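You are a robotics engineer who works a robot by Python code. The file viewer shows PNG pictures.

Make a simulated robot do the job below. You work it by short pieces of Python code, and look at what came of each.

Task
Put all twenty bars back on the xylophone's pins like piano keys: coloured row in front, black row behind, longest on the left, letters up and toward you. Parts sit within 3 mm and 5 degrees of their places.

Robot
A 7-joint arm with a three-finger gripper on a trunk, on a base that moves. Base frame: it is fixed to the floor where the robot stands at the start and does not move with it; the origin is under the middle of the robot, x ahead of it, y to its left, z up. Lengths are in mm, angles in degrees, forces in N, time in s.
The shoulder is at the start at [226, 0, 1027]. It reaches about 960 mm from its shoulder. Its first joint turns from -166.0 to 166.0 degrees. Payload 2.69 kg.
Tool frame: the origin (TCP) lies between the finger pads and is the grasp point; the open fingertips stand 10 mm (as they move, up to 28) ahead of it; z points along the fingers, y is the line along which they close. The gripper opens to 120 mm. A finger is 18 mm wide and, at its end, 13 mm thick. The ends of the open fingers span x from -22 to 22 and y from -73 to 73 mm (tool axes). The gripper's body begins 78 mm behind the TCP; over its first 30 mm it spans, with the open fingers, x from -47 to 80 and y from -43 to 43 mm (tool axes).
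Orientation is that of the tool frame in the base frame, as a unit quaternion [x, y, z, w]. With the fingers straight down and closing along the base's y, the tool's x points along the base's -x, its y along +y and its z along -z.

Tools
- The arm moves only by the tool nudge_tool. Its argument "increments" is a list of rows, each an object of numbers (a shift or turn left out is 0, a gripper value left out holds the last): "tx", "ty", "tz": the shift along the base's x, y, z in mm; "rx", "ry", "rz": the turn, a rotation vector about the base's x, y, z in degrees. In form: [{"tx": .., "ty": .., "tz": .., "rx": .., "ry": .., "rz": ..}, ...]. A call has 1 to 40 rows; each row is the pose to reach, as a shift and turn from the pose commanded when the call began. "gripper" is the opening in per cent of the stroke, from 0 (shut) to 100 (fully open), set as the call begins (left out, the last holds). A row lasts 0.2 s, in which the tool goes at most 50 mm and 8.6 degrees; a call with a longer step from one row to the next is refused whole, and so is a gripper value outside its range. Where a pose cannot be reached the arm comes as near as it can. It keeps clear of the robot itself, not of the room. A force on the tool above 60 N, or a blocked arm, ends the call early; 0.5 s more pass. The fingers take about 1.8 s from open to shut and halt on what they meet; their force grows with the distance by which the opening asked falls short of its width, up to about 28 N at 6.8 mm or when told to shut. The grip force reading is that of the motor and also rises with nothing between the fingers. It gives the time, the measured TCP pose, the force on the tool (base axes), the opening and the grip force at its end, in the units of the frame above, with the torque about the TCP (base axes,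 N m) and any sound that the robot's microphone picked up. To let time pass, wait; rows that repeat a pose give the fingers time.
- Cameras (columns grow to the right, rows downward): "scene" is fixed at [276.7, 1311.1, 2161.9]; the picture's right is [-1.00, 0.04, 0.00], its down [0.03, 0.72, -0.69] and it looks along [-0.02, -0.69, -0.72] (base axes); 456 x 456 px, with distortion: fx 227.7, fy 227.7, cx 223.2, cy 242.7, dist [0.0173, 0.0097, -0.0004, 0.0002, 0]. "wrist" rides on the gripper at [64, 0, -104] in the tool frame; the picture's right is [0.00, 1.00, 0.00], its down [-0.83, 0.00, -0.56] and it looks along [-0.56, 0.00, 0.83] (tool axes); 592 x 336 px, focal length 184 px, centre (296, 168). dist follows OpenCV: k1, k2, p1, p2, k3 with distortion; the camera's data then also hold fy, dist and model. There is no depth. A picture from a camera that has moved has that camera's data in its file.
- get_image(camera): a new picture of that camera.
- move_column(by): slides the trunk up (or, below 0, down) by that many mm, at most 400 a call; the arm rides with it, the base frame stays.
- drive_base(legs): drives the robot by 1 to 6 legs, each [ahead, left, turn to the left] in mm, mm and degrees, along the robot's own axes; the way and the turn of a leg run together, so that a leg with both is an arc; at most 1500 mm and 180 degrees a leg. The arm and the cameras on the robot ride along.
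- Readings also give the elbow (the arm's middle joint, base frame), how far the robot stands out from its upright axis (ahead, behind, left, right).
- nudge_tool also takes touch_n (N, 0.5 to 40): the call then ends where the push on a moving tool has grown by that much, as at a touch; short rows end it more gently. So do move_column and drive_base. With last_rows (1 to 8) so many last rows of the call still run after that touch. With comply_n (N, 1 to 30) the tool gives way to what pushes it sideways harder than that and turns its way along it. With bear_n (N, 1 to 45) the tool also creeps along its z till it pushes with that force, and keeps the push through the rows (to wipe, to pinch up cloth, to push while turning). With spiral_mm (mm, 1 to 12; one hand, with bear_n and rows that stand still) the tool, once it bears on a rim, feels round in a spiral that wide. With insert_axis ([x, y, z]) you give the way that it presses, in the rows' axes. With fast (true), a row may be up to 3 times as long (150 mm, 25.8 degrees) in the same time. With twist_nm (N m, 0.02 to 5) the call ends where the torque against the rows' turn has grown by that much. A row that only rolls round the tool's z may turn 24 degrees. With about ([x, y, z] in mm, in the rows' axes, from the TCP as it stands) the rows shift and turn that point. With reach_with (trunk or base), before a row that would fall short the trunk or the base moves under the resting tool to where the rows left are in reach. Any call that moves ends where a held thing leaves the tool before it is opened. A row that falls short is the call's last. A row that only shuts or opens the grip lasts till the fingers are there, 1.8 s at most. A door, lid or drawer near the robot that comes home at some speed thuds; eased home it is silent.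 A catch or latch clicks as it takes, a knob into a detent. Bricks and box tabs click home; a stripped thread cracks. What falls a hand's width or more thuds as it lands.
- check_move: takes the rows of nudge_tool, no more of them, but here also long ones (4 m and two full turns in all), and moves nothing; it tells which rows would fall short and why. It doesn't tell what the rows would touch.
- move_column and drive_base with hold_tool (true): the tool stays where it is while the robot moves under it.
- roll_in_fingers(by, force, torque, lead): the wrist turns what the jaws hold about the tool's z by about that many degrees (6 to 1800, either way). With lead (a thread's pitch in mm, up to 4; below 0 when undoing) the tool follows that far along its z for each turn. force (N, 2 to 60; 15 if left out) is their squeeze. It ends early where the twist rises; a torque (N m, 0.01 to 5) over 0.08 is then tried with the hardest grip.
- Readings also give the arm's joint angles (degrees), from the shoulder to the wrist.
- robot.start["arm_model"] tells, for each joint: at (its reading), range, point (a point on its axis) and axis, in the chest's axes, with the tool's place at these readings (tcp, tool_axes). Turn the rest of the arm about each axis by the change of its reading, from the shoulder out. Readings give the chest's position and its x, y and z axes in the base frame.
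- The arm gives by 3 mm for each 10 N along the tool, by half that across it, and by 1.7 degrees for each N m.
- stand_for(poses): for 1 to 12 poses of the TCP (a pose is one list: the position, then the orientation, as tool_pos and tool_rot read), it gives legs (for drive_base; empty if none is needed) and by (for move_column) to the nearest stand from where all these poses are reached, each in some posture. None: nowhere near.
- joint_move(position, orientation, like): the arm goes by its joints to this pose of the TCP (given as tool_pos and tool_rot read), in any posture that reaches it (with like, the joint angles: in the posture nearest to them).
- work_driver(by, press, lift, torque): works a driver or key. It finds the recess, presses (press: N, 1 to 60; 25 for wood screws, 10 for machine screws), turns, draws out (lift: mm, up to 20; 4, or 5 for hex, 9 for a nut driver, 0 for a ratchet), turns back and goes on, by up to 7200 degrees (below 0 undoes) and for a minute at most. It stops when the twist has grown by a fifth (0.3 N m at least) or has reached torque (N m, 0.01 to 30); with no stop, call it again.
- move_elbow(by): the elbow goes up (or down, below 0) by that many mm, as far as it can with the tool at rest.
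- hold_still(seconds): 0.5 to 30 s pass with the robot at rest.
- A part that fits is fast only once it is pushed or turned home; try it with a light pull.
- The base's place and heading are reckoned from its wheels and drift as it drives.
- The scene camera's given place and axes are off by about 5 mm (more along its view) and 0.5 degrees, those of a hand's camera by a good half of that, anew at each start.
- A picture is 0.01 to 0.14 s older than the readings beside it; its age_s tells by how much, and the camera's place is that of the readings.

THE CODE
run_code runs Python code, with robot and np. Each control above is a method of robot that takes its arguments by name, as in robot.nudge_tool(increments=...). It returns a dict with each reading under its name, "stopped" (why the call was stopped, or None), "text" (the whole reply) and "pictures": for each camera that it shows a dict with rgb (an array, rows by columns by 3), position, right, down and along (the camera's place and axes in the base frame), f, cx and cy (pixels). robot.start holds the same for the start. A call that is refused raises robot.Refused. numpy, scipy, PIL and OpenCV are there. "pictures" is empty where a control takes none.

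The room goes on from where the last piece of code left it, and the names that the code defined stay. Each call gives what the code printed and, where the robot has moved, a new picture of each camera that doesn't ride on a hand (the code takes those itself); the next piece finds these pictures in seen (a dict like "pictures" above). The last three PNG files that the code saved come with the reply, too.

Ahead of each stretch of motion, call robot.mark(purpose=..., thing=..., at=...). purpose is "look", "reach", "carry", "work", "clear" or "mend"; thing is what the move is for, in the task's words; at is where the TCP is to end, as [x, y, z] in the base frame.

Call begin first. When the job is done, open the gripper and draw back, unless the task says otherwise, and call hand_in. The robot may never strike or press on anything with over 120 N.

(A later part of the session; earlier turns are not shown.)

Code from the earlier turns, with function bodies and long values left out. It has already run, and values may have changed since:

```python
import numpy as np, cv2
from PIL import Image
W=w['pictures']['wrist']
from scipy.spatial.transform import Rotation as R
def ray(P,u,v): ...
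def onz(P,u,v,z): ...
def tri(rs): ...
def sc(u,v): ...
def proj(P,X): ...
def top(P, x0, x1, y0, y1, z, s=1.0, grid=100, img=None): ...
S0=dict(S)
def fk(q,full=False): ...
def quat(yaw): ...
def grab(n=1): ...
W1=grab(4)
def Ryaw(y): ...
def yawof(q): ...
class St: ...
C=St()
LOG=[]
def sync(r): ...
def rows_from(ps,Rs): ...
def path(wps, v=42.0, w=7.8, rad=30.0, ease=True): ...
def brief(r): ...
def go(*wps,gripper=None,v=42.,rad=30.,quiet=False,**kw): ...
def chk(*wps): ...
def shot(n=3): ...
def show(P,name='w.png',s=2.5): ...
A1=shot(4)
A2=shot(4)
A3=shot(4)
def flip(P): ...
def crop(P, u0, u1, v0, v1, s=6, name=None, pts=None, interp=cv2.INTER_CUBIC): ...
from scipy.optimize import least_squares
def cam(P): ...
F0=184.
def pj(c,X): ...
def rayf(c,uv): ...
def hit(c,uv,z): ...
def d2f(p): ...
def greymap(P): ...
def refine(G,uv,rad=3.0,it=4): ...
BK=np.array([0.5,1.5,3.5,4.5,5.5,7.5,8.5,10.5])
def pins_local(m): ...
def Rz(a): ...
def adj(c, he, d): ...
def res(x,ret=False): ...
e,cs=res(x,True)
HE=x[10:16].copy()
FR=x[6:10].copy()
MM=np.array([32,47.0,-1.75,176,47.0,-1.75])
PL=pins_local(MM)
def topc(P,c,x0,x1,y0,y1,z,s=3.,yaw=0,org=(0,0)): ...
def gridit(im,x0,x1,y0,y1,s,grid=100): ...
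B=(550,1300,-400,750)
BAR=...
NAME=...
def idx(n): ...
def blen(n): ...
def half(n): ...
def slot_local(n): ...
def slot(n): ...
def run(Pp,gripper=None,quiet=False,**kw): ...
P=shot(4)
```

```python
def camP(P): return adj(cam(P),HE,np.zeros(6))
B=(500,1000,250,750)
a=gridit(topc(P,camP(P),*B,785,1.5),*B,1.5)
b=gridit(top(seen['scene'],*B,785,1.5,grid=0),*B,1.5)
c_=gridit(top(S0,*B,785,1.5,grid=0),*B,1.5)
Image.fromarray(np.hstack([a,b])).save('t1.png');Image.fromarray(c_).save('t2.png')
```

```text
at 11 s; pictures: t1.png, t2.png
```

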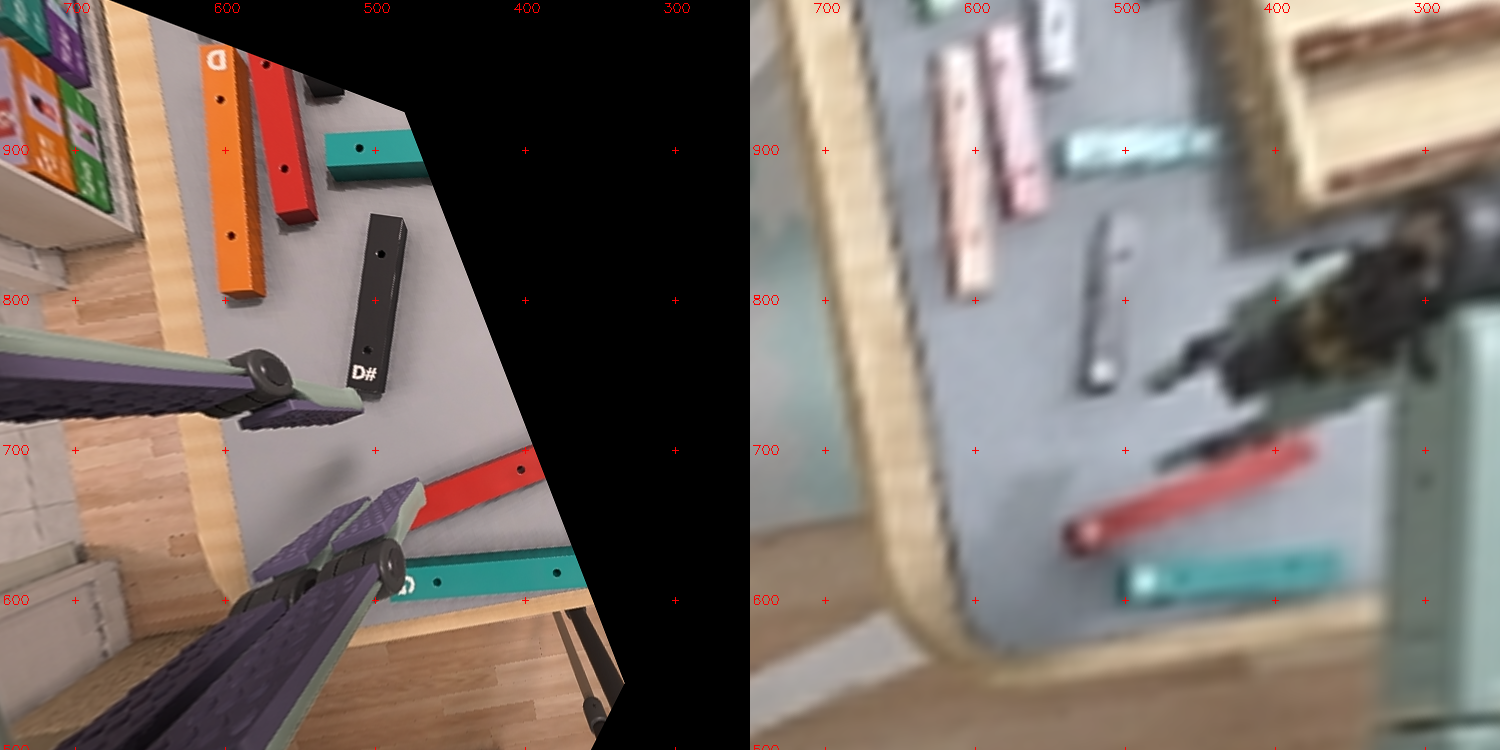

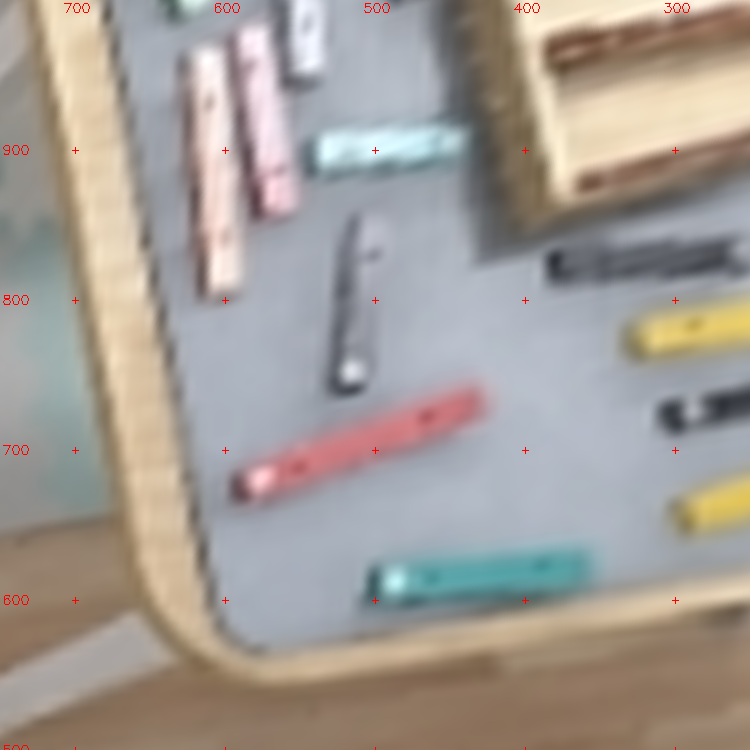

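```python
from scipy.ndimage import map_coordinates, gaussian_filter
BW,BT,HR=22.,10.,2.8
def samp(im,uv):
    return np.stack([map_coordinates(im[...,k],[uv[...,1],uv[...,0]],order=1,mode='nearest') for k in range(im.shape[2])],-1)
def prep(P):
    im=flip(P).astype(np.float32)
    return gaussian_filter(im,(.5,.5,0))
def fingermask(P):
    im=gaussian_filter(flip(P).astype(np.float32),(.7,.7,0)); r_,g_,b_=im[...,0],im[...,1],im[...,2]
    purple=(b_>g_+9)&(r_>g_+2)&(r_<g_+32)&(b_<g_+42)&(g_<125)
    green=(g_>r_-1.5)&(g_>b_+4)&(g_<r_+24)
    m=(purple|green).astype(np.uint8); m[:58]=1
    m=cv2.morphologyEx(m,cv2.MORPH_OPEN,np.ones((3,3),np.uint8))
    return cv2.dilate(m,np.ones((5,5),np.uint8))>0
def barT(x):
    # x: X,Y,Ztop,yaw,roll,pitch
    return np.array(x[:3]),Rz(x[3])@R.from_euler('xy',x[4:6],degrees=True).as_matrix()
def bar_samples(n,c,x):
    # returns unit-coded samples: pos=a*L/2,b*W/2,z,hole offsets
    t,M=barT(x); cl=M.T@(c[0]-t); L=blen(n); out=[]
    for sy in (-1,1):
        for a in np.arange(-L/2+3,L/2-2,2.):
            vis=sy*cl[1]-BW/2
            d=np.linalg.norm(cl-[a,sy*BW/2,0]); wpx=vis/d*BT/d*F0
            z=-BT if 0<wpx<2.2 else 0
            out.append((a,sy*BW/2,z,0,sy,0))
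    for sx in (-1,1):
        for b in np.arange(-BW/2+2,BW/2-1.5,1.):
            vis=sx*cl[0]-L/2
            d=np.linalg.norm(cl-[sx*L/2,b,0]); wpx=vis/d*BT/d*F0
            z=-BT if 0<wpx<2.2 else 0
            out.append((sx*L/2,b,z,sx,0,1))
        for th in np.arange(0,360,15):
            cx,sy=np.cos(np.radians(th)),np.sin(np.radians(th))
            out.append((sx*half(n)+HR*cx,HR*sy,0,-cx,-sy,2 if sx<0 else 3))
    return np.array(out)
def edge_search(im,uv,nr,rad,kind=None):
    s=np.arange(-rad-1,rad+1.01,.25)
    pr=samp(im,uv[:,None,:]+s[None,:,None]*nr[:,None,:])
    d=pr[:,4:]-pr[:,:-4]; sm=s[2:-2]
    g=np.linalg.norm(d,axis=2)
    if kind is not None:
        hole=kind>=2
        g[hole]=np.maximum(-d[hole].sum(2)/1.7,0)
    gw=g*np.exp(-.5*(sm/(rad*1.0))**2)
    j=np.clip(gw.argmax(1),1,len(sm)-2); i=np.arange(len(uv))
    # climb to the true local peak, then centroid
    for _ in range(4):
        j=np.clip(j+(g[i,j+1]>g[i,j]).astype(int)-(g[i,j-1]>g[i,j]).astype(int),1,len(sm)-2)
    w=np.clip(g-.6*g[i,j][:,None],0,None)*(np.abs(sm[None]-sm[j][:,None])<=1.25)
    off=(w*sm).sum(1)/np.maximum(w.sum(1),1e-6)
    return off,g[i,j],(j>1)&(j<len(sm)-2)
def fit_bar(P,c,n,x0,sig=(30,30,2,20,.3,.3),rads=(5,3,2,1.5,1.5),verbose=True,mask=None,draw=None):
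    im=prep(P); fm=fingermask(P) if mask is None else mask
    x0=np.array(list(x0)+[0]*(6-len(x0)),float); x=np.r_[x0,0,0,0]; sig=np.array(sig,float)
    for rad in rads:
        Sm=bar_samples(n,c,x); kind=Sm[:,5]; nl=np.c_[Sm[:,3:5],np.zeros(len(Sm))]
        def pts(x,e=0):
            t,M=barT(x); grow=np.where(kind==0,x[6],np.where(kind==1,x[7],-x[8]))+e
            return pj(c,(Sm[:,:3]+nl*grow[:,None])@M.T+t)
        t,M=barT(x); uv=pts(x)
        tg=pj(c,(Sm[:,:3]+.3*np.c_[-nl[:,1],nl[:,0],nl[:,2]])@M.T+t)-pj(c,Sm[:,:3]@M.T+t)
        nr=np.c_[tg[:,1],-tg[:,0]]; nr/=np.linalg.norm(nr,axis=1)[:,None]+1e-9
        nr*=np.sign(((pts(x,.3)-uv)*nr).sum(1))[:,None]
        ok=(uv[:,0]>2)&(uv[:,0]<589)&(uv[:,1]>2)&(uv[:,1]<333)
        ui=np.clip(np.round(uv).astype(int),0,[591,335]); ok&=~fm[ui[:,1],ui[:,0]]
        off,g,inn=edge_search(im,uv,nr,rad,kind); ok&=inn&(g>8)
        tgt=uv+nr*off[:,None]
        def f(x):
            return np.r_[((pts(x)-tgt)*nr).sum(1)[ok]/.35,2*(x[:6]-x0)/sig,x[6]/.1,x[7]/.2,x[8]/.3]
        def rho(z):
            k=ok.sum(); out=np.zeros((3,len(z))); s=max(1,rad/1.5)**2
            out[0]=z;out[1]=1
            out[0,:k]=s*np.log1p(z[:k]/s);out[1,:k]=1/(1+z[:k]/s);out[2,:k]=-1/s/(1+z[:k]/s)**2
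            return out
        x=least_squares(f,x,loss=rho).x
    e=((pts(x)-tgt)*nr).sum(1); inl=ok&(np.abs(e)<.7)
    if verbose: print(n,'fit',x,'inl',[(int((inl&(kind==k)).sum()),int((ok&(kind==k)).sum())) for k in range(4)],'rms %.2f'%e[inl].std())
    fit_bar.info=dict(uv=pts(x),tgt=tgt,ok=ok,inl=inl,kind=kind,e=e)
    if draw: drawfit(P,draw)
    return x
def drawfit(P,name,extra=None,box=None,s=5):
    I=fit_bar.info; uv=I['uv']
    if box is None:
        box=(max(0,int(uv[:,0].min())-45),min(592,int(uv[:,0].max())+45),max(0,int(uv[:,1].min())-15),min(336,int(uv[:,1].max())+15))
    im=crop(P,*box,s,pts=extra)
    for p,o,i in zip(uv,I['ok'],I['inl']):
        cv2.circle(im,(int((p[0]-box[0]+.5)*s),int((p[1]-box[2]+.5)*s)),1,(0,255,0) if i else ((255,255,0) if o else (0,0,255)),-1)
    if name: Image.fromarray(im).save(name)
    return im
c=camP(P)
xb=fit_bar(P,c,'c0',(670.2,446.9,785,111),draw='f1.png')
xg=fit_bar(P,c,'c4',(615,419,785,94),draw='f2.png')
xd=fit_bar(P,c,'b6',(799,501,785,-8),draw='f3.png')
xo=fit_bar(P,c,'c1',(888,599,785,5))
xr=fit_bar(P,c,'c7',(922,567,785,10))
```

```text
c0 fit [670.19 446.58 785.34 110.87  -0.03  -0.     0.04   0.    -0.15] inl [(90, 97), (0, 0), (24, 24), (0, 0)] rms 0.20
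c4 fit [614.91 418.63 784.9   94.46  -0.04   0.04  -0.11  -0.04  -0.14] inl [(118, 121), (5, 9), (24, 24), (24, 24)] rms 0.13
b6 fit [798.22 499.88 785.69  -7.95  -0.03   0.05  -0.06   0.22  -0.27] inl [(98, 101), (26, 29), (20, 24), (24, 24)] rms 0.23
c1 fit [887.37 598.56 785.78   4.53  -0.04  -0.09  -0.05   0.09  -0.26] inl [(159, 159), (30, 30), (24, 24), (24, 24)] rms 0.14
c7 fit [920.06 564.89 786.72   9.83  -0.09  -0.08   0.06   0.14  -0.29] inl [(101, 103), (19, 19), (24, 24), (17, 17)] rms 0.19
at 11 s; pictures: f1.png, f2.png, f3.png
```

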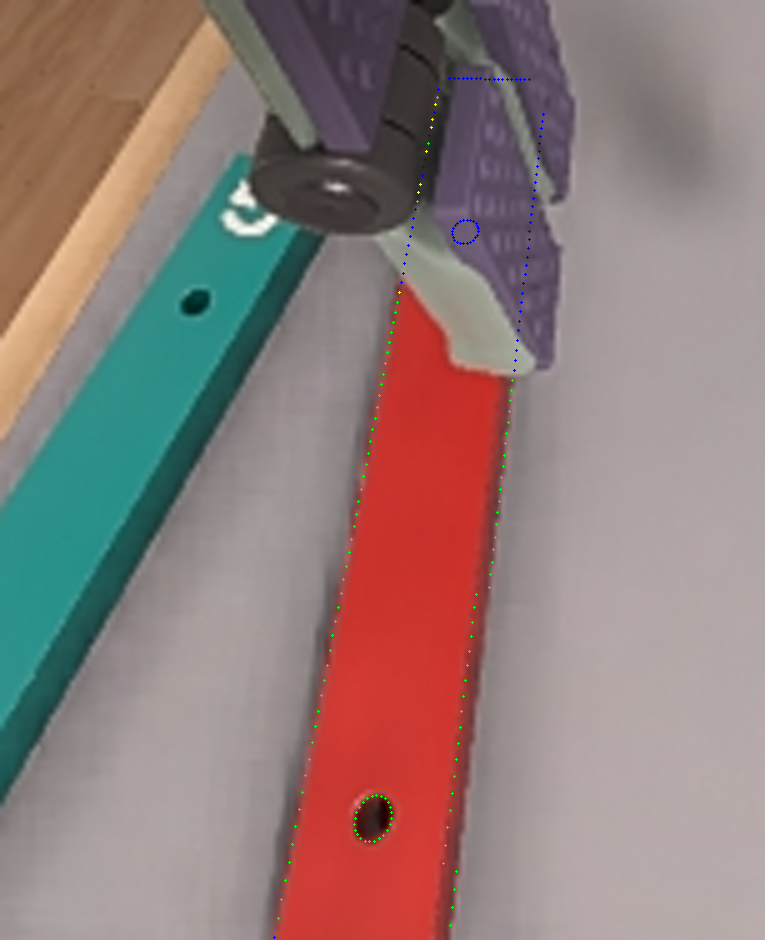

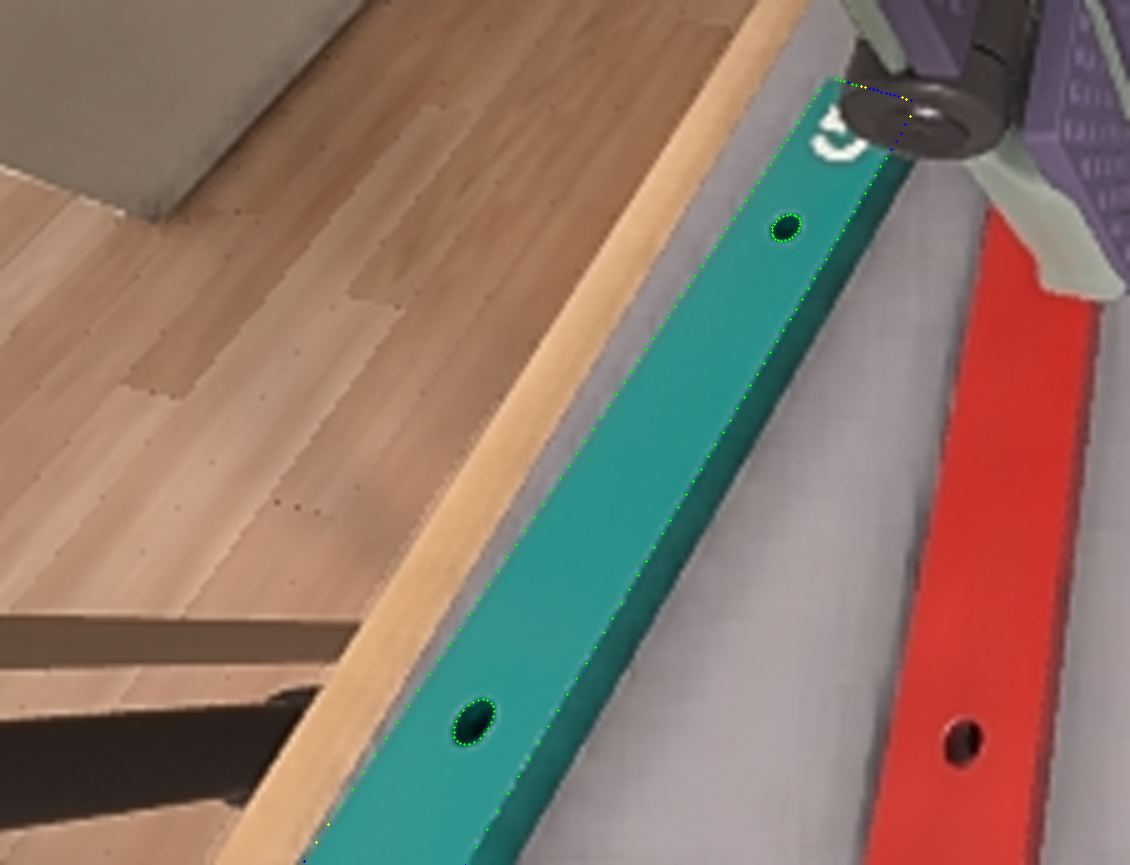

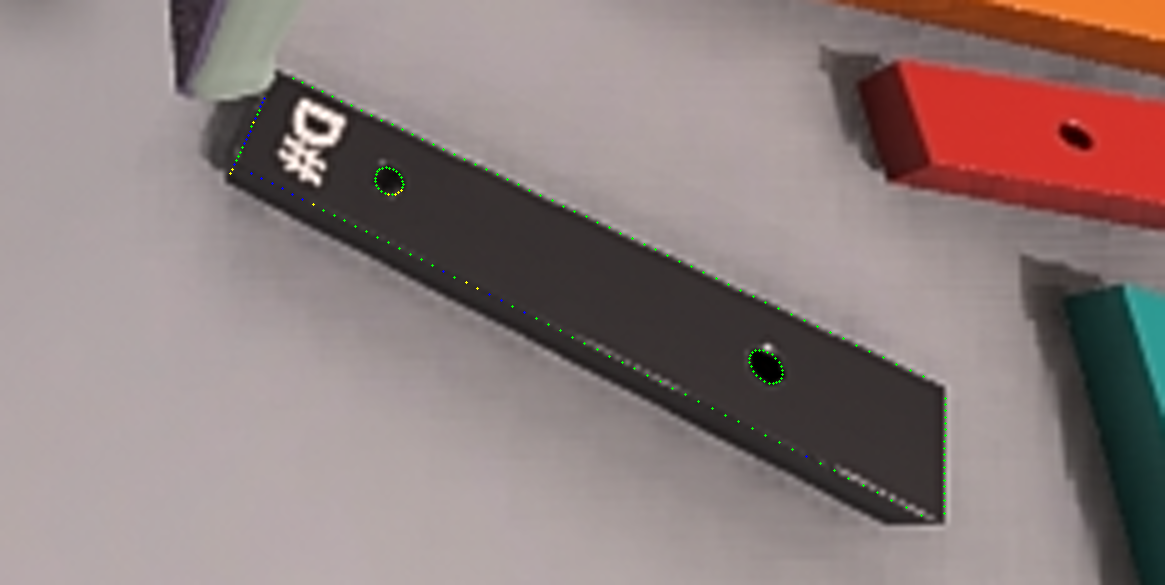

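```python
HR=2.6
BAR['c4']=(614.9,418.6,-85.5);BAR['b6']=(798.2,499.9,-7.95);BAR['c1']=(887.4,598.6,-175.5);BAR['c7']=(920.1,564.9,-170.2)
MN=np.array([[0,-1,0],[0.8290,0,0.5592],[-0.5592,0,0.8290]]).T  # flipped camera axes in tool frame
def toolof(P):
    p,M=cam(P); Mt=M@MN.T; return p-Mt@np.array([64,0,-104.]),Mt
def in_tool(P,x):
    t,Mt=toolof(P); tb,Mb=barT(x)
    Mr=Mt.T@Mb; return Mt.T@(tb-t),Mr
for Q in (A1,A2,A3,P):
    t,Mt=toolof(Q); print(t-Q['cmd'][:3],Q['tcp']-Q['cmd'][:3],np.degrees((R.from_matrix(Mt)*Ryaw(Q['cmd'][3]).inv()).as_rotvec()))
t,Mt=toolof(P)
for uv,xt in (((668,555),22),((815,510),9),((672,470),-4)):
    o,d=rayf(c,d2f(uv)); o=Mt.T@(o-t); d=Mt.T@d; print(o+d*(xt-o[0])/d[0])
robot.mark(purpose="reach",thing=NAME['c0'],at=[670,447,806])
go((670.2,446.6,838,110.9),(670.2,446.6,816,110.9),rad=14)
P1=shot(3); x1=fit_bar(P1,camP(P1),'c0',xb[:4]); print(in_tool(P1,x1)[0]); show(P1)
```

```text
[-0.85 -0.7   2.52] [-0.3 -1.8  3. ] [-0.3   0.1  -0.15]
[-1.51  1.14 -0.33] [-0.1  0.1  1.4] [-0.28 -0.03 -0.15]
[-0.04  0.92 -0.55] [2.6 1.2 0.8] [-0.24  0.09 -0.13]
[ 0.09  0.06 -1.37] [ 1.3 -0.2  0.1] [-0.19 -0.18  0.1 ]
[22.   20.97 26.42]
[  9.   -22.05  24.96]
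[-4.   21.64 23.88]
t12.4 pos [671.2, 445.8, 817.5] yaw 110.9 F [0.0, 0.2, -0.1] M [0.03, 0.01, 0.01] w 38.3 gf 0.1 q [-108.3, 92.8, 87.5, 122.7, 86.3, 90.6, 64.4] elb [307.9, 440.2, 1045.8] stop None
c0 fit [669.79 446.7  786.54 111.01   0.01   0.05  -0.02  -0.2    0.07] inl [(166, 166), (19, 19), (24, 24), (24, 24)] rms 0.15
[-0.12 -0.1  30.44]
at 12 s; pictures: scene, w.png
```

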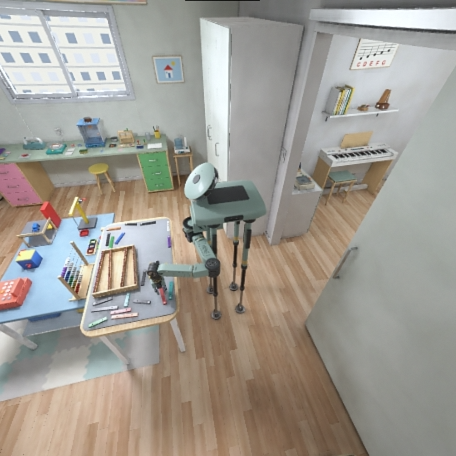

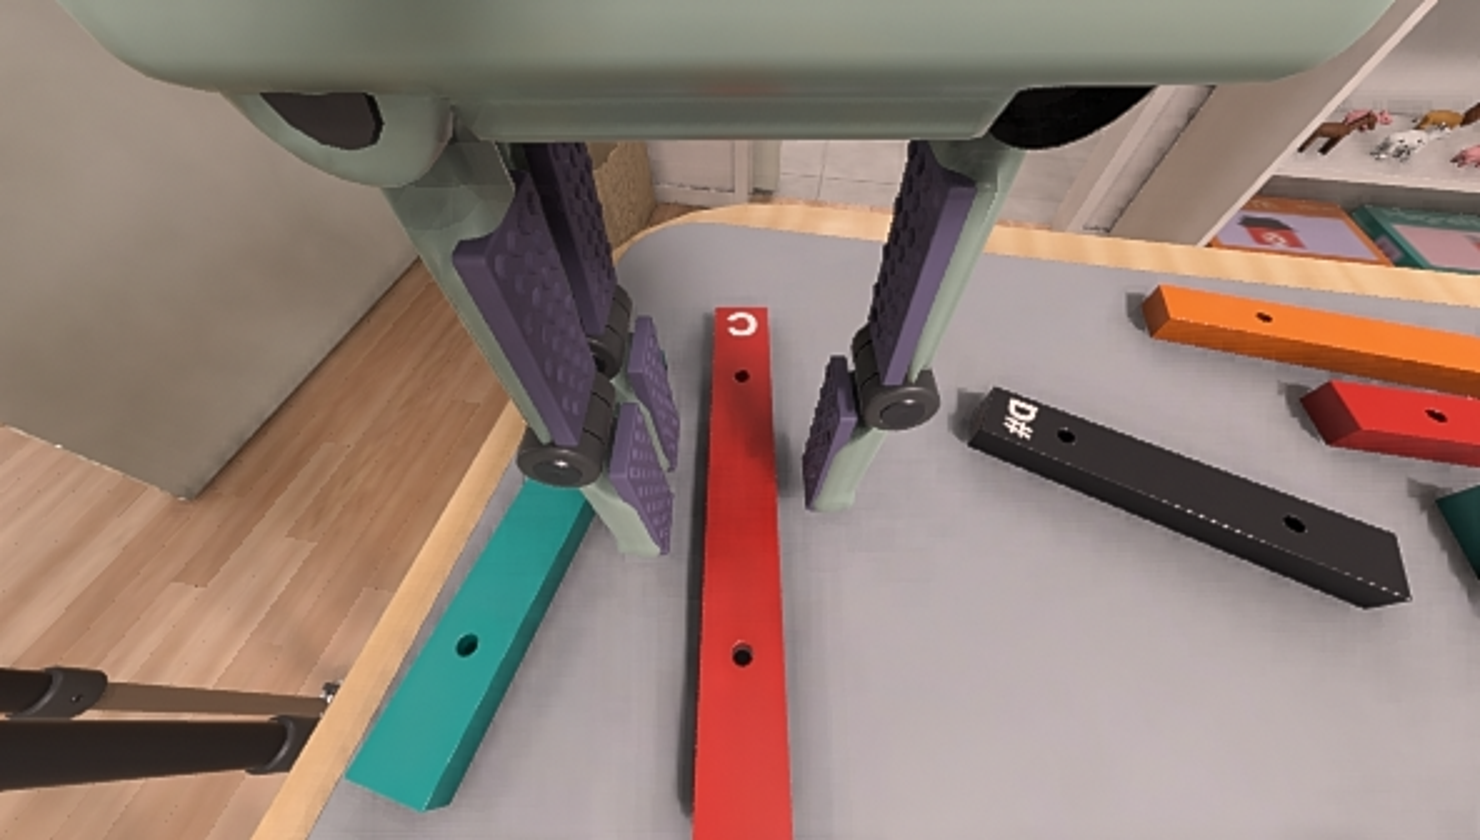

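```python
c1_=camP(P1)
xg=fit_bar(P1,c1_,'c4',(614.9,418.6,785.5,94.5))
t_,M_=barT(xg); 
for T in (8,9,10,11,12): print(T,(pj(c1_,t_+M_@np.array([-blen('c4')/2,-11,-T]))+.5)*2.5-.5)
crop(P1,130,200,280,336,14,'c1.png',pts=[pj(c1_,t_+M_@np.array([-blen('c4')/2,-11,-T])) for T in (0,8,10,12)])
Pp=np.array([[670.2,446.6,z,110.9] for z in np.r_[812,808,np.arange(806,795,-1.)]])
r=run(Pp,touch_n=2.5)
P2=shot(3); x2=fit_bar(P2,camP(P2),'c0',x1[:4]); print(in_tool(P2,x2)[0], toolof(P2)[0]); show(P2)
```

```text
c4 fit [614.64 418.52 786.88  94.41  -0.02  -0.02  -0.08  -0.01   0.1 ] inl [(79, 82), (19, 19), (24, 24), (0, 6)] rms 0.13
8 [441.73 807.3 ]
9 [443.98 806.71]
10 [446.2  806.13]
11 [448.39 805.56]
12 [450.55 805.  ]
!! time: 15.9
tool_pos: [670.0, 446.1, 797.9]
tool_rot: [0.823, -0.567, 0.0, 0.0]
contact_force: [0.2, 0.1, 0.0]
moment: [-0.03, 0.0, -0.02]
gripper_width: 38.3
grip_force: 0.0
joint angles: [-108.3, 91.5, 90.0, 122.9, 88.7, 89.2, 64.3]
elbow: [310.0, 443.2, 1038.1]
joints allow a turn about the tool's z of: [100.0, -230.0]
trunk travel left (down, up): [-605.0, 9.0]
robot x, y, heading: [227.0, 68.4, 9.6]
stands out: [550.0, 306.0, 411.0, 306.0]
chest position: [349.1, 90.1, 1028.4]
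chest axes: [[0.9857, 0.1684, 0.0], [-0.1684, 0.9857, 0.0], [0.0, 0.0, 1.0]]
stopped in row 13: the force on the tool changed by as much as was asked; the commanded pose now lies on the row's line, as far along as the tool got
c0 fit [671.06 445.28 786.62 110.99   0.01   0.08  -0.04  -0.13   0.08] inl [(162, 162), (19, 19), (24, 24), (24, 24)] rms 0.16
[-0.09 -0.18 10.27] [670.89 445.18 796.88]
at 16 s; pictures: scene, c1.png, w.png
```

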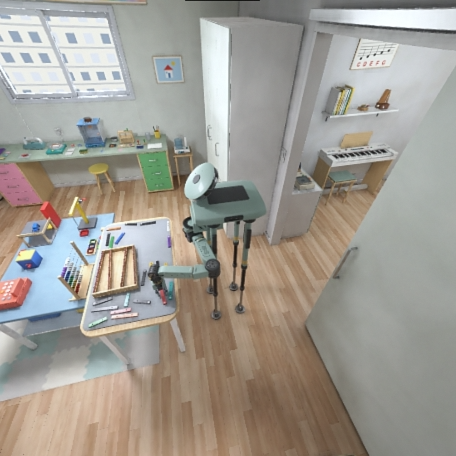

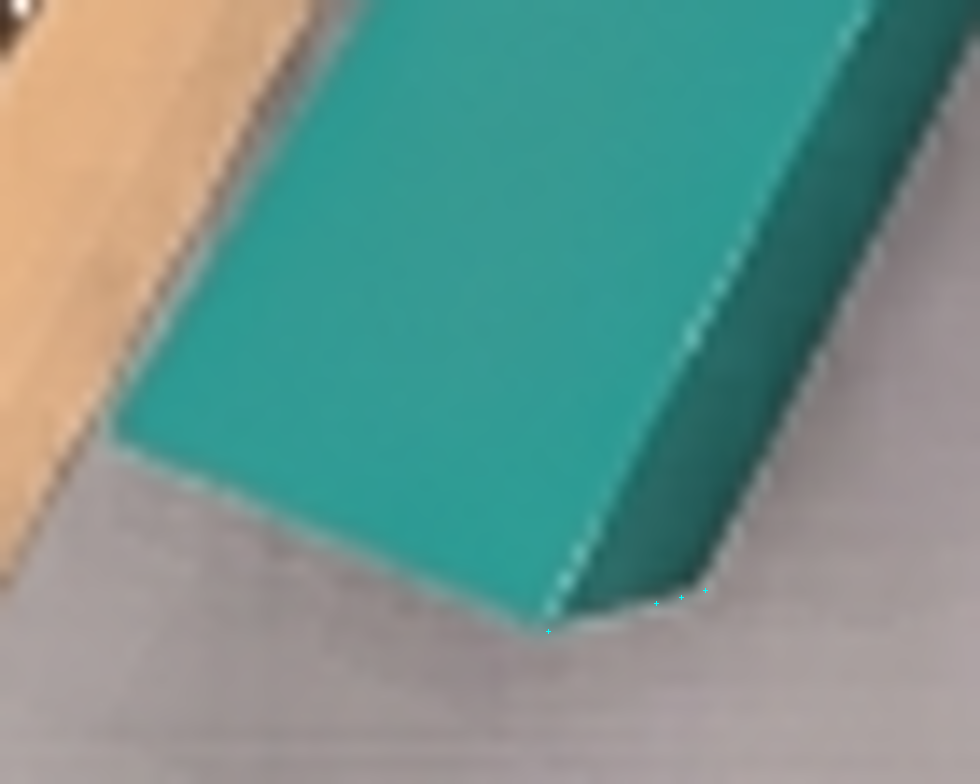

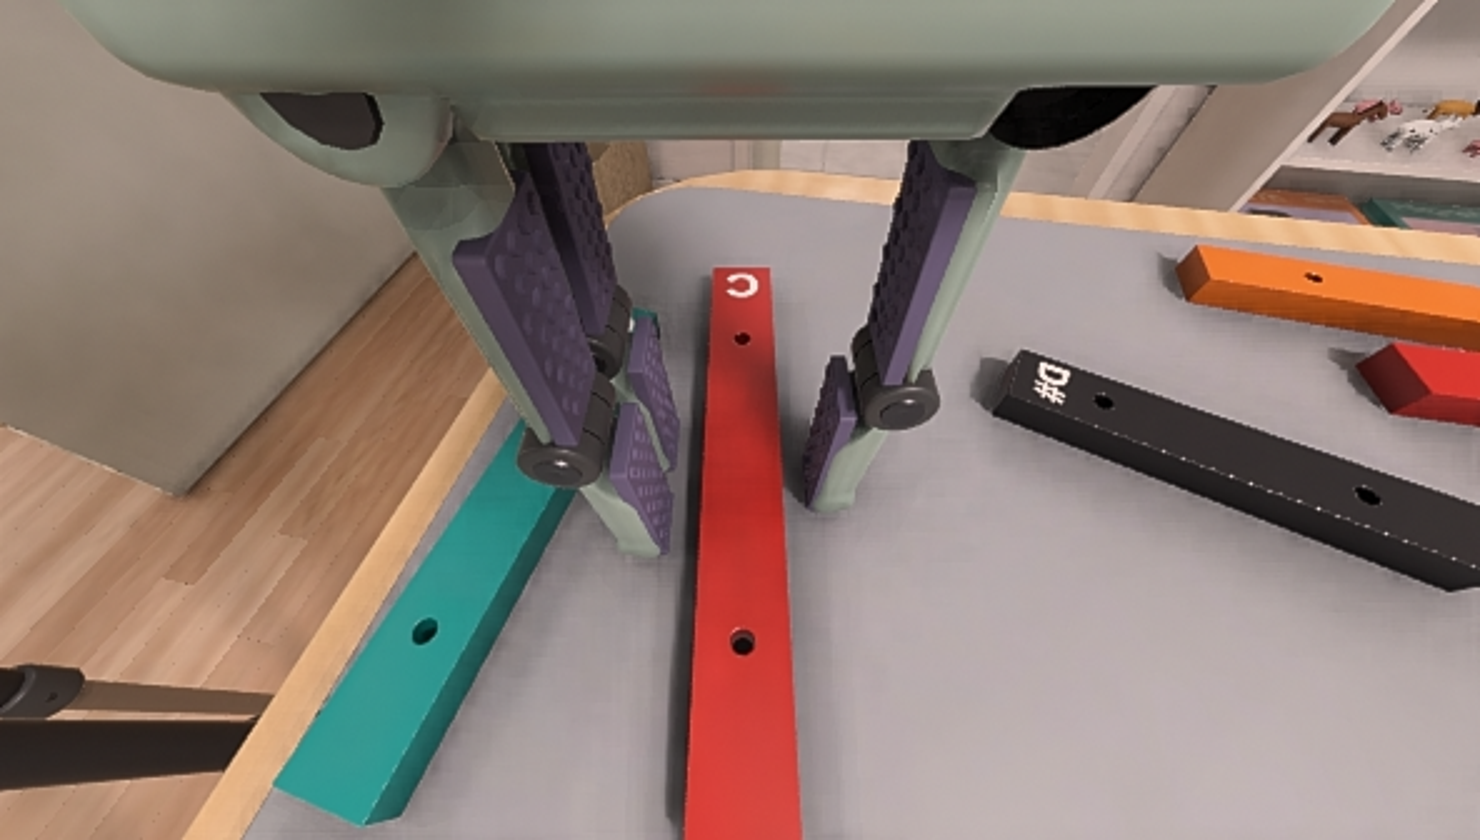

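```python
BT=12.; TIP=22.4; ZG=15.9
C.p=np.array([670.2,446.6,796.5]); C.yaw=110.9; C.R=Ryaw(C.yaw)
Pp=np.array([[670.2,446.6,z,110.9] for z in [801,802.1,802.1,802.1,802.1]])
r=run(Pp,gripper=14)
P3=shot(3); x3=fit_bar(P3,camP(P3),'c0',x1[:4],sig=(30,30,5,20,3,3),draw='f1.png'); print(in_tool(P3,x3)[0], toolof(P3)[0]); show(P3)
```

```text
t17.0 pos [670.4, 445.9, 802.0] yaw 110.9 F [-0.3, -0.1, 0.4] M [0.01, 0.0, 0.01] w 22.1 gf 16.4 q [-108.3, 91.8, 89.5, 122.9, 88.1, 89.4, 64.3] elb [309.8, 440.0, 1039.0] stop None
c0 fit [669.8  446.83 786.85 110.97  -0.65   0.01  -0.04   0.05   0.15] inl [(134, 136), (19, 19), (23, 24), (24, 24)] rms 0.18
[-0.25  0.76 13.23] [670.59 446.93 800.08]
at 17 s; pictures: scene, f1.png, w.png
```

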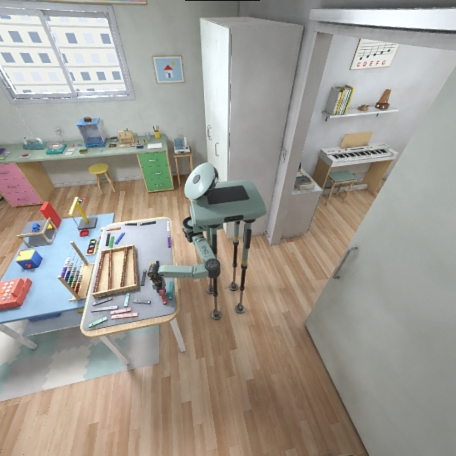

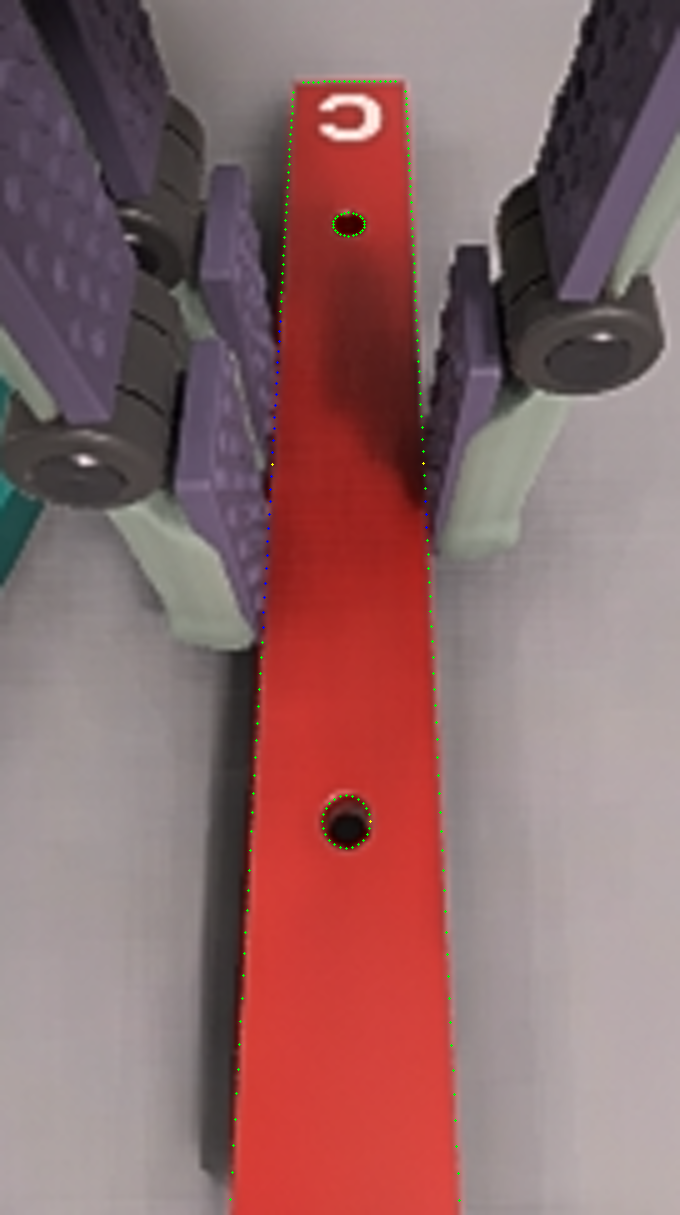

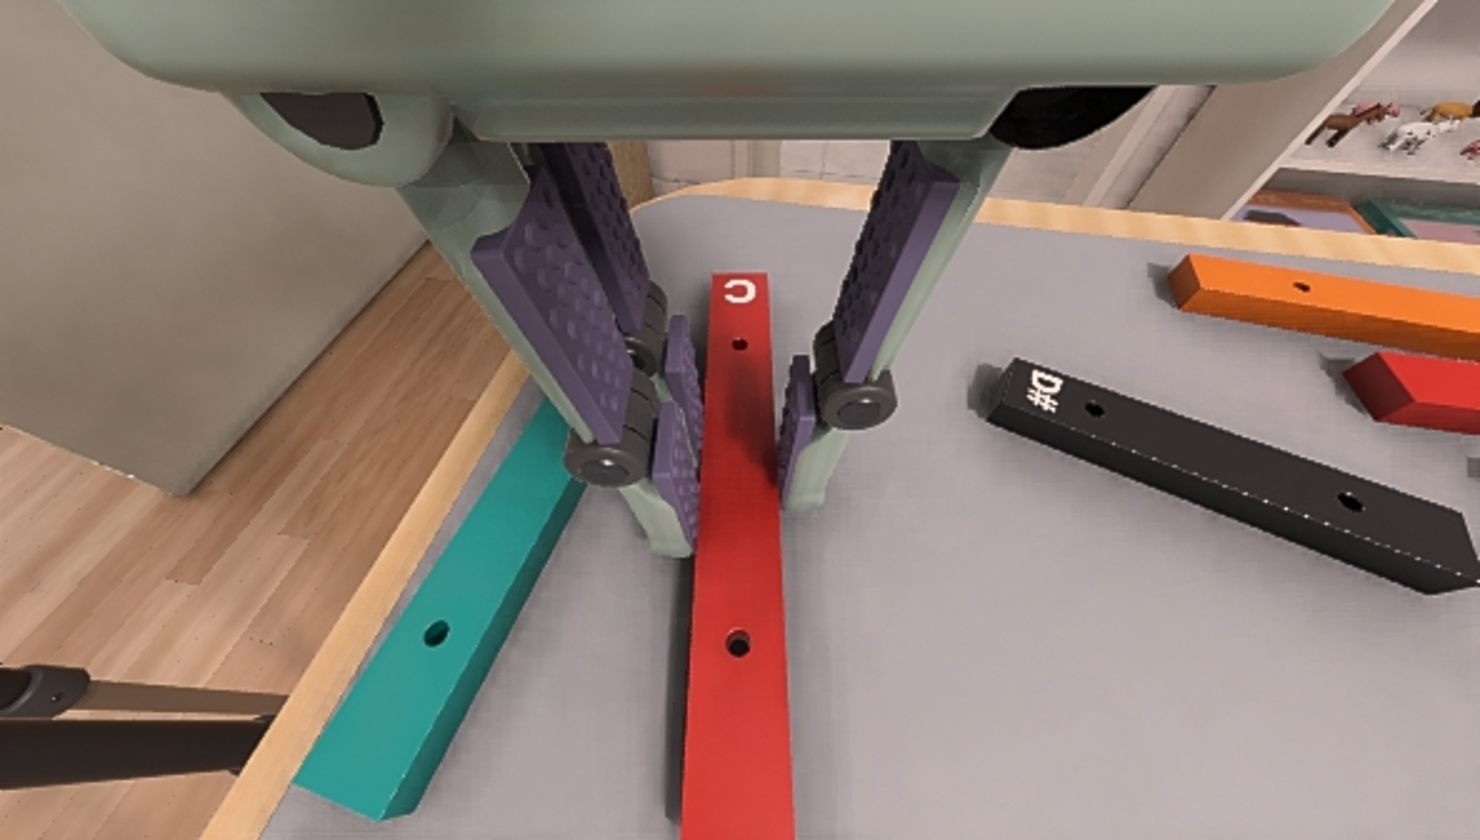

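```python
s_=slot('c0'); print(s_)
wp=[(670.2,446.6,885,110.9),(s_[0],s_[1],888,192.6),(s_[0],s_[1],866,192.6)]
print(chk(*wp))
robot.mark(purpose="carry",thing=NAME['c0'],at=[s_[0],s_[1],842])
go(*wp,rad=35)
P4=shot(4); show(P4)
def held_init(P,pt=(0,.76,ZG)):
    t,Mt=toolof(P); p=t+Mt@np.array(pt); return (p[0],p[1],p[2],P['cmd'][3])
x4=fit_bar(P4,camP(P4),'c0',held_init(P4,(-.25,.76,13.2)),sig=(30,30,5,20,3,3),rads=(3,2,1.5,1.5)); print(in_tool(P4,x4)[0], toolof(P4)[0])
PW=lambda fr:{k:Rz(fr[3])@v+fr[:3] for k,v in PL.items()}
drawfit(P4,'f1.png',extra=[pj(camP(P4),v) for v in PW(FR).values()],box=(250,592,90,336),s=4);
```

```text
[909.47 375.35 833.47]
every row is in reach
t20.4 pos [911.5, 373.8, 865.3] yaw -167.4 F [-0.4, 0.2, -0.2] M [-0.02, 0.02, 0.04] w 22.1 gf 16.5 q [-67.9, 104.6, 92.9, 94.3, 75.5, 86.3, -28.5] elb [556.9, 441.4, 1116.2] stop None
c0 fit [911.16 374.26 850.86 192.85  -1.17   0.08  -0.07   0.05   0.06] inl [(143, 144), (19, 19), (23, 24), (24, 24)] rms 0.20
[-0.29  0.73 13.07] [911.26 375.03 863.92]
at 20 s; pictures: scene, w.png, f1.png
```

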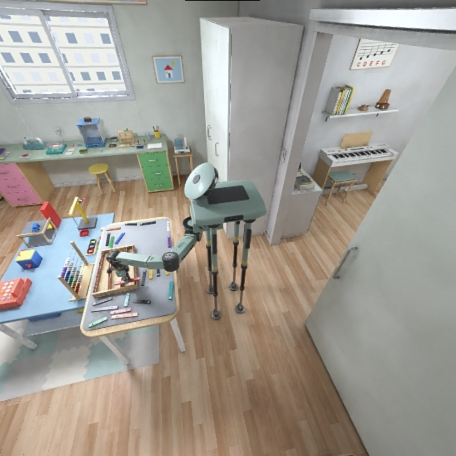

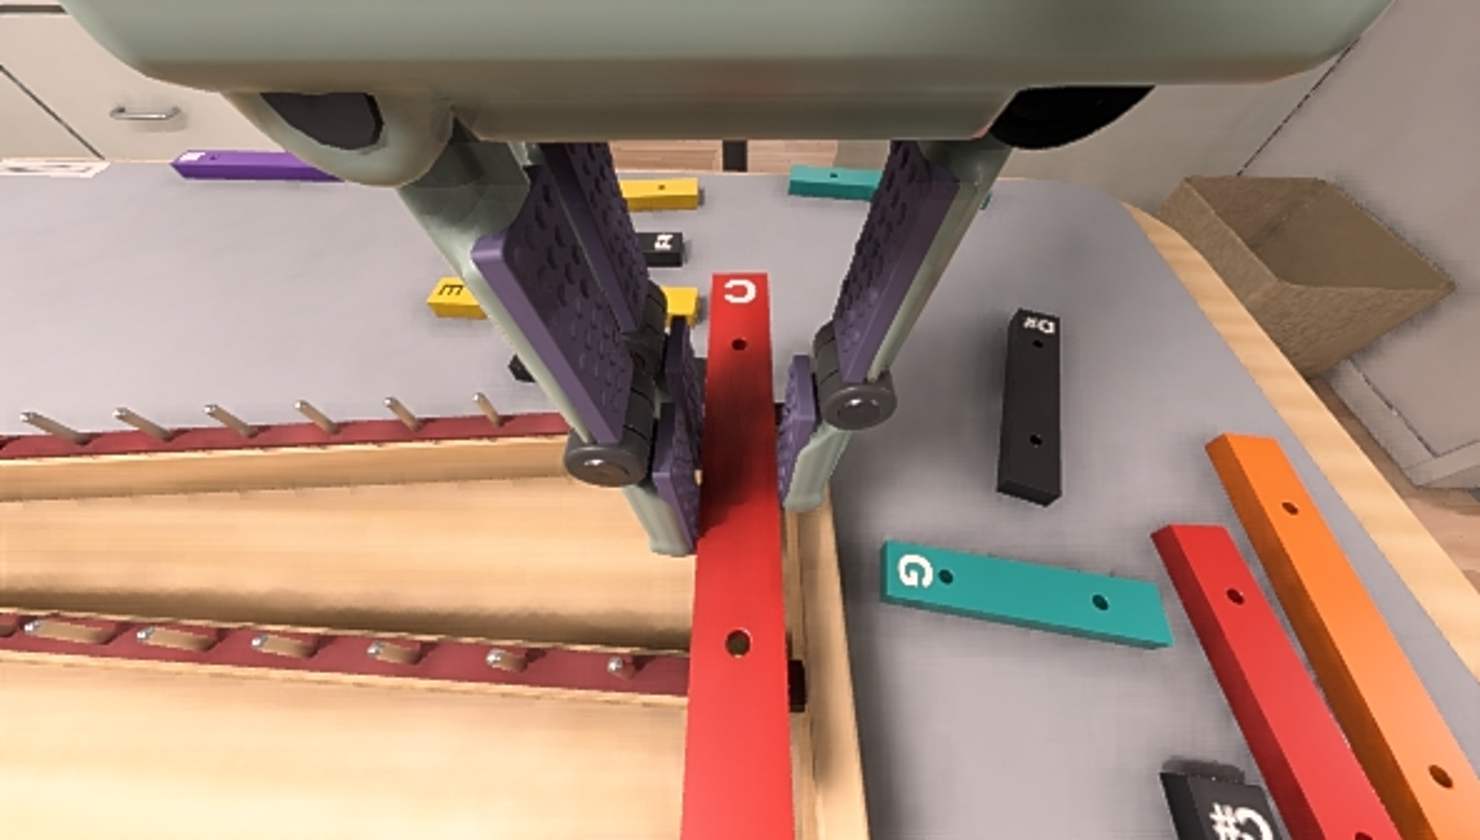

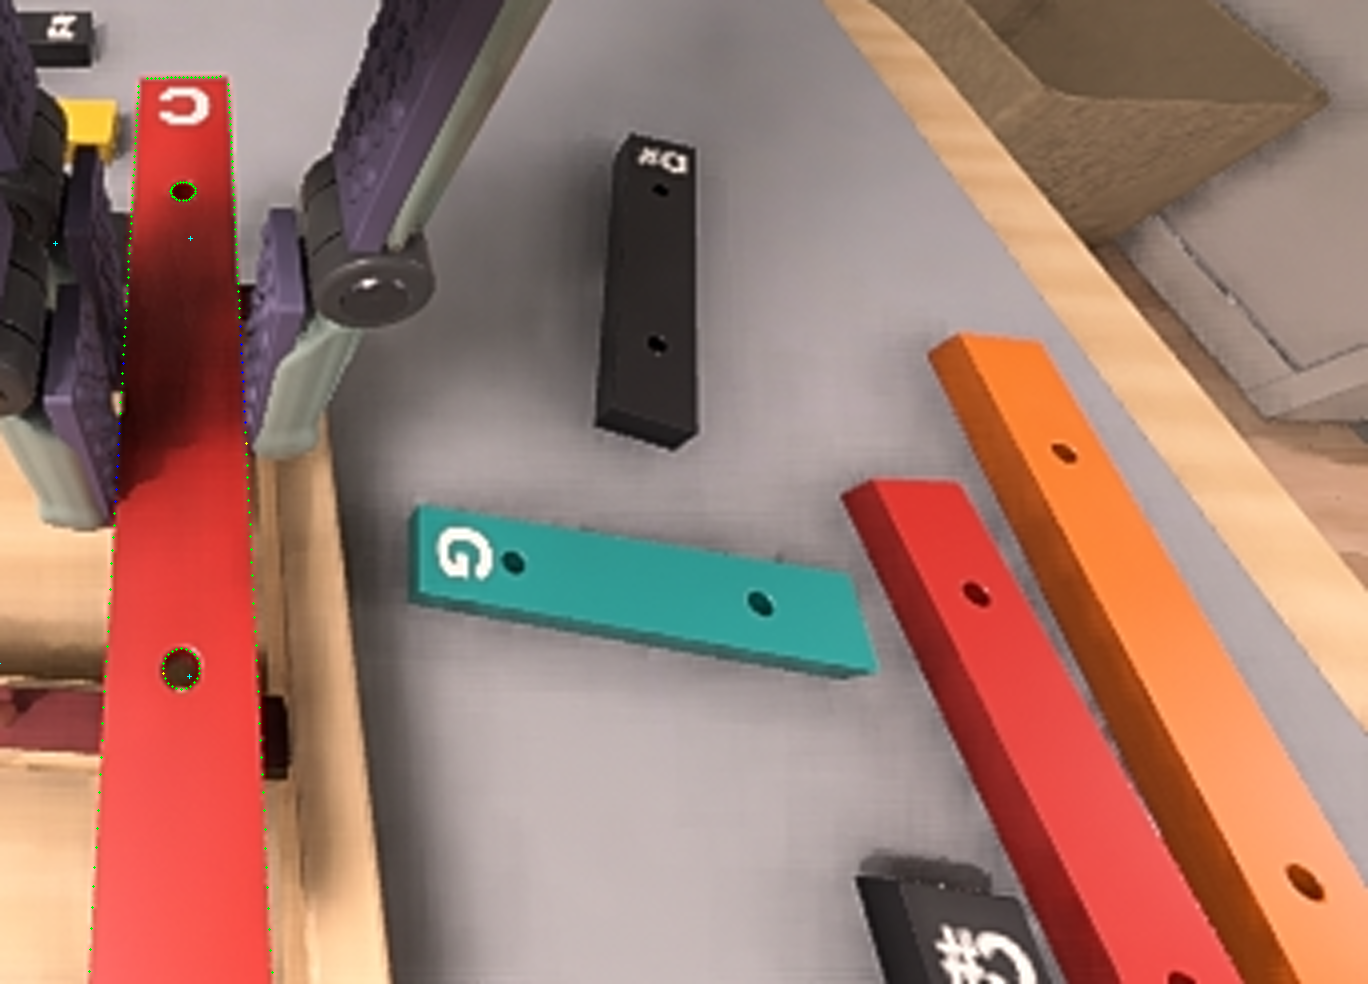

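```python
ex=[pj(camP(P4),v) for v in PW(FR).values()]
crop(P4,130,280,235,290,10,'c1.png',pts=ex);crop(P4,70,230,145,195,9,'c2.png',pts=ex);crop(P4,0,150,235,290,10,'c3.png',pts=ex);
```

```text
at 20 s; pictures: c1.png, c2.png, c3.png
```

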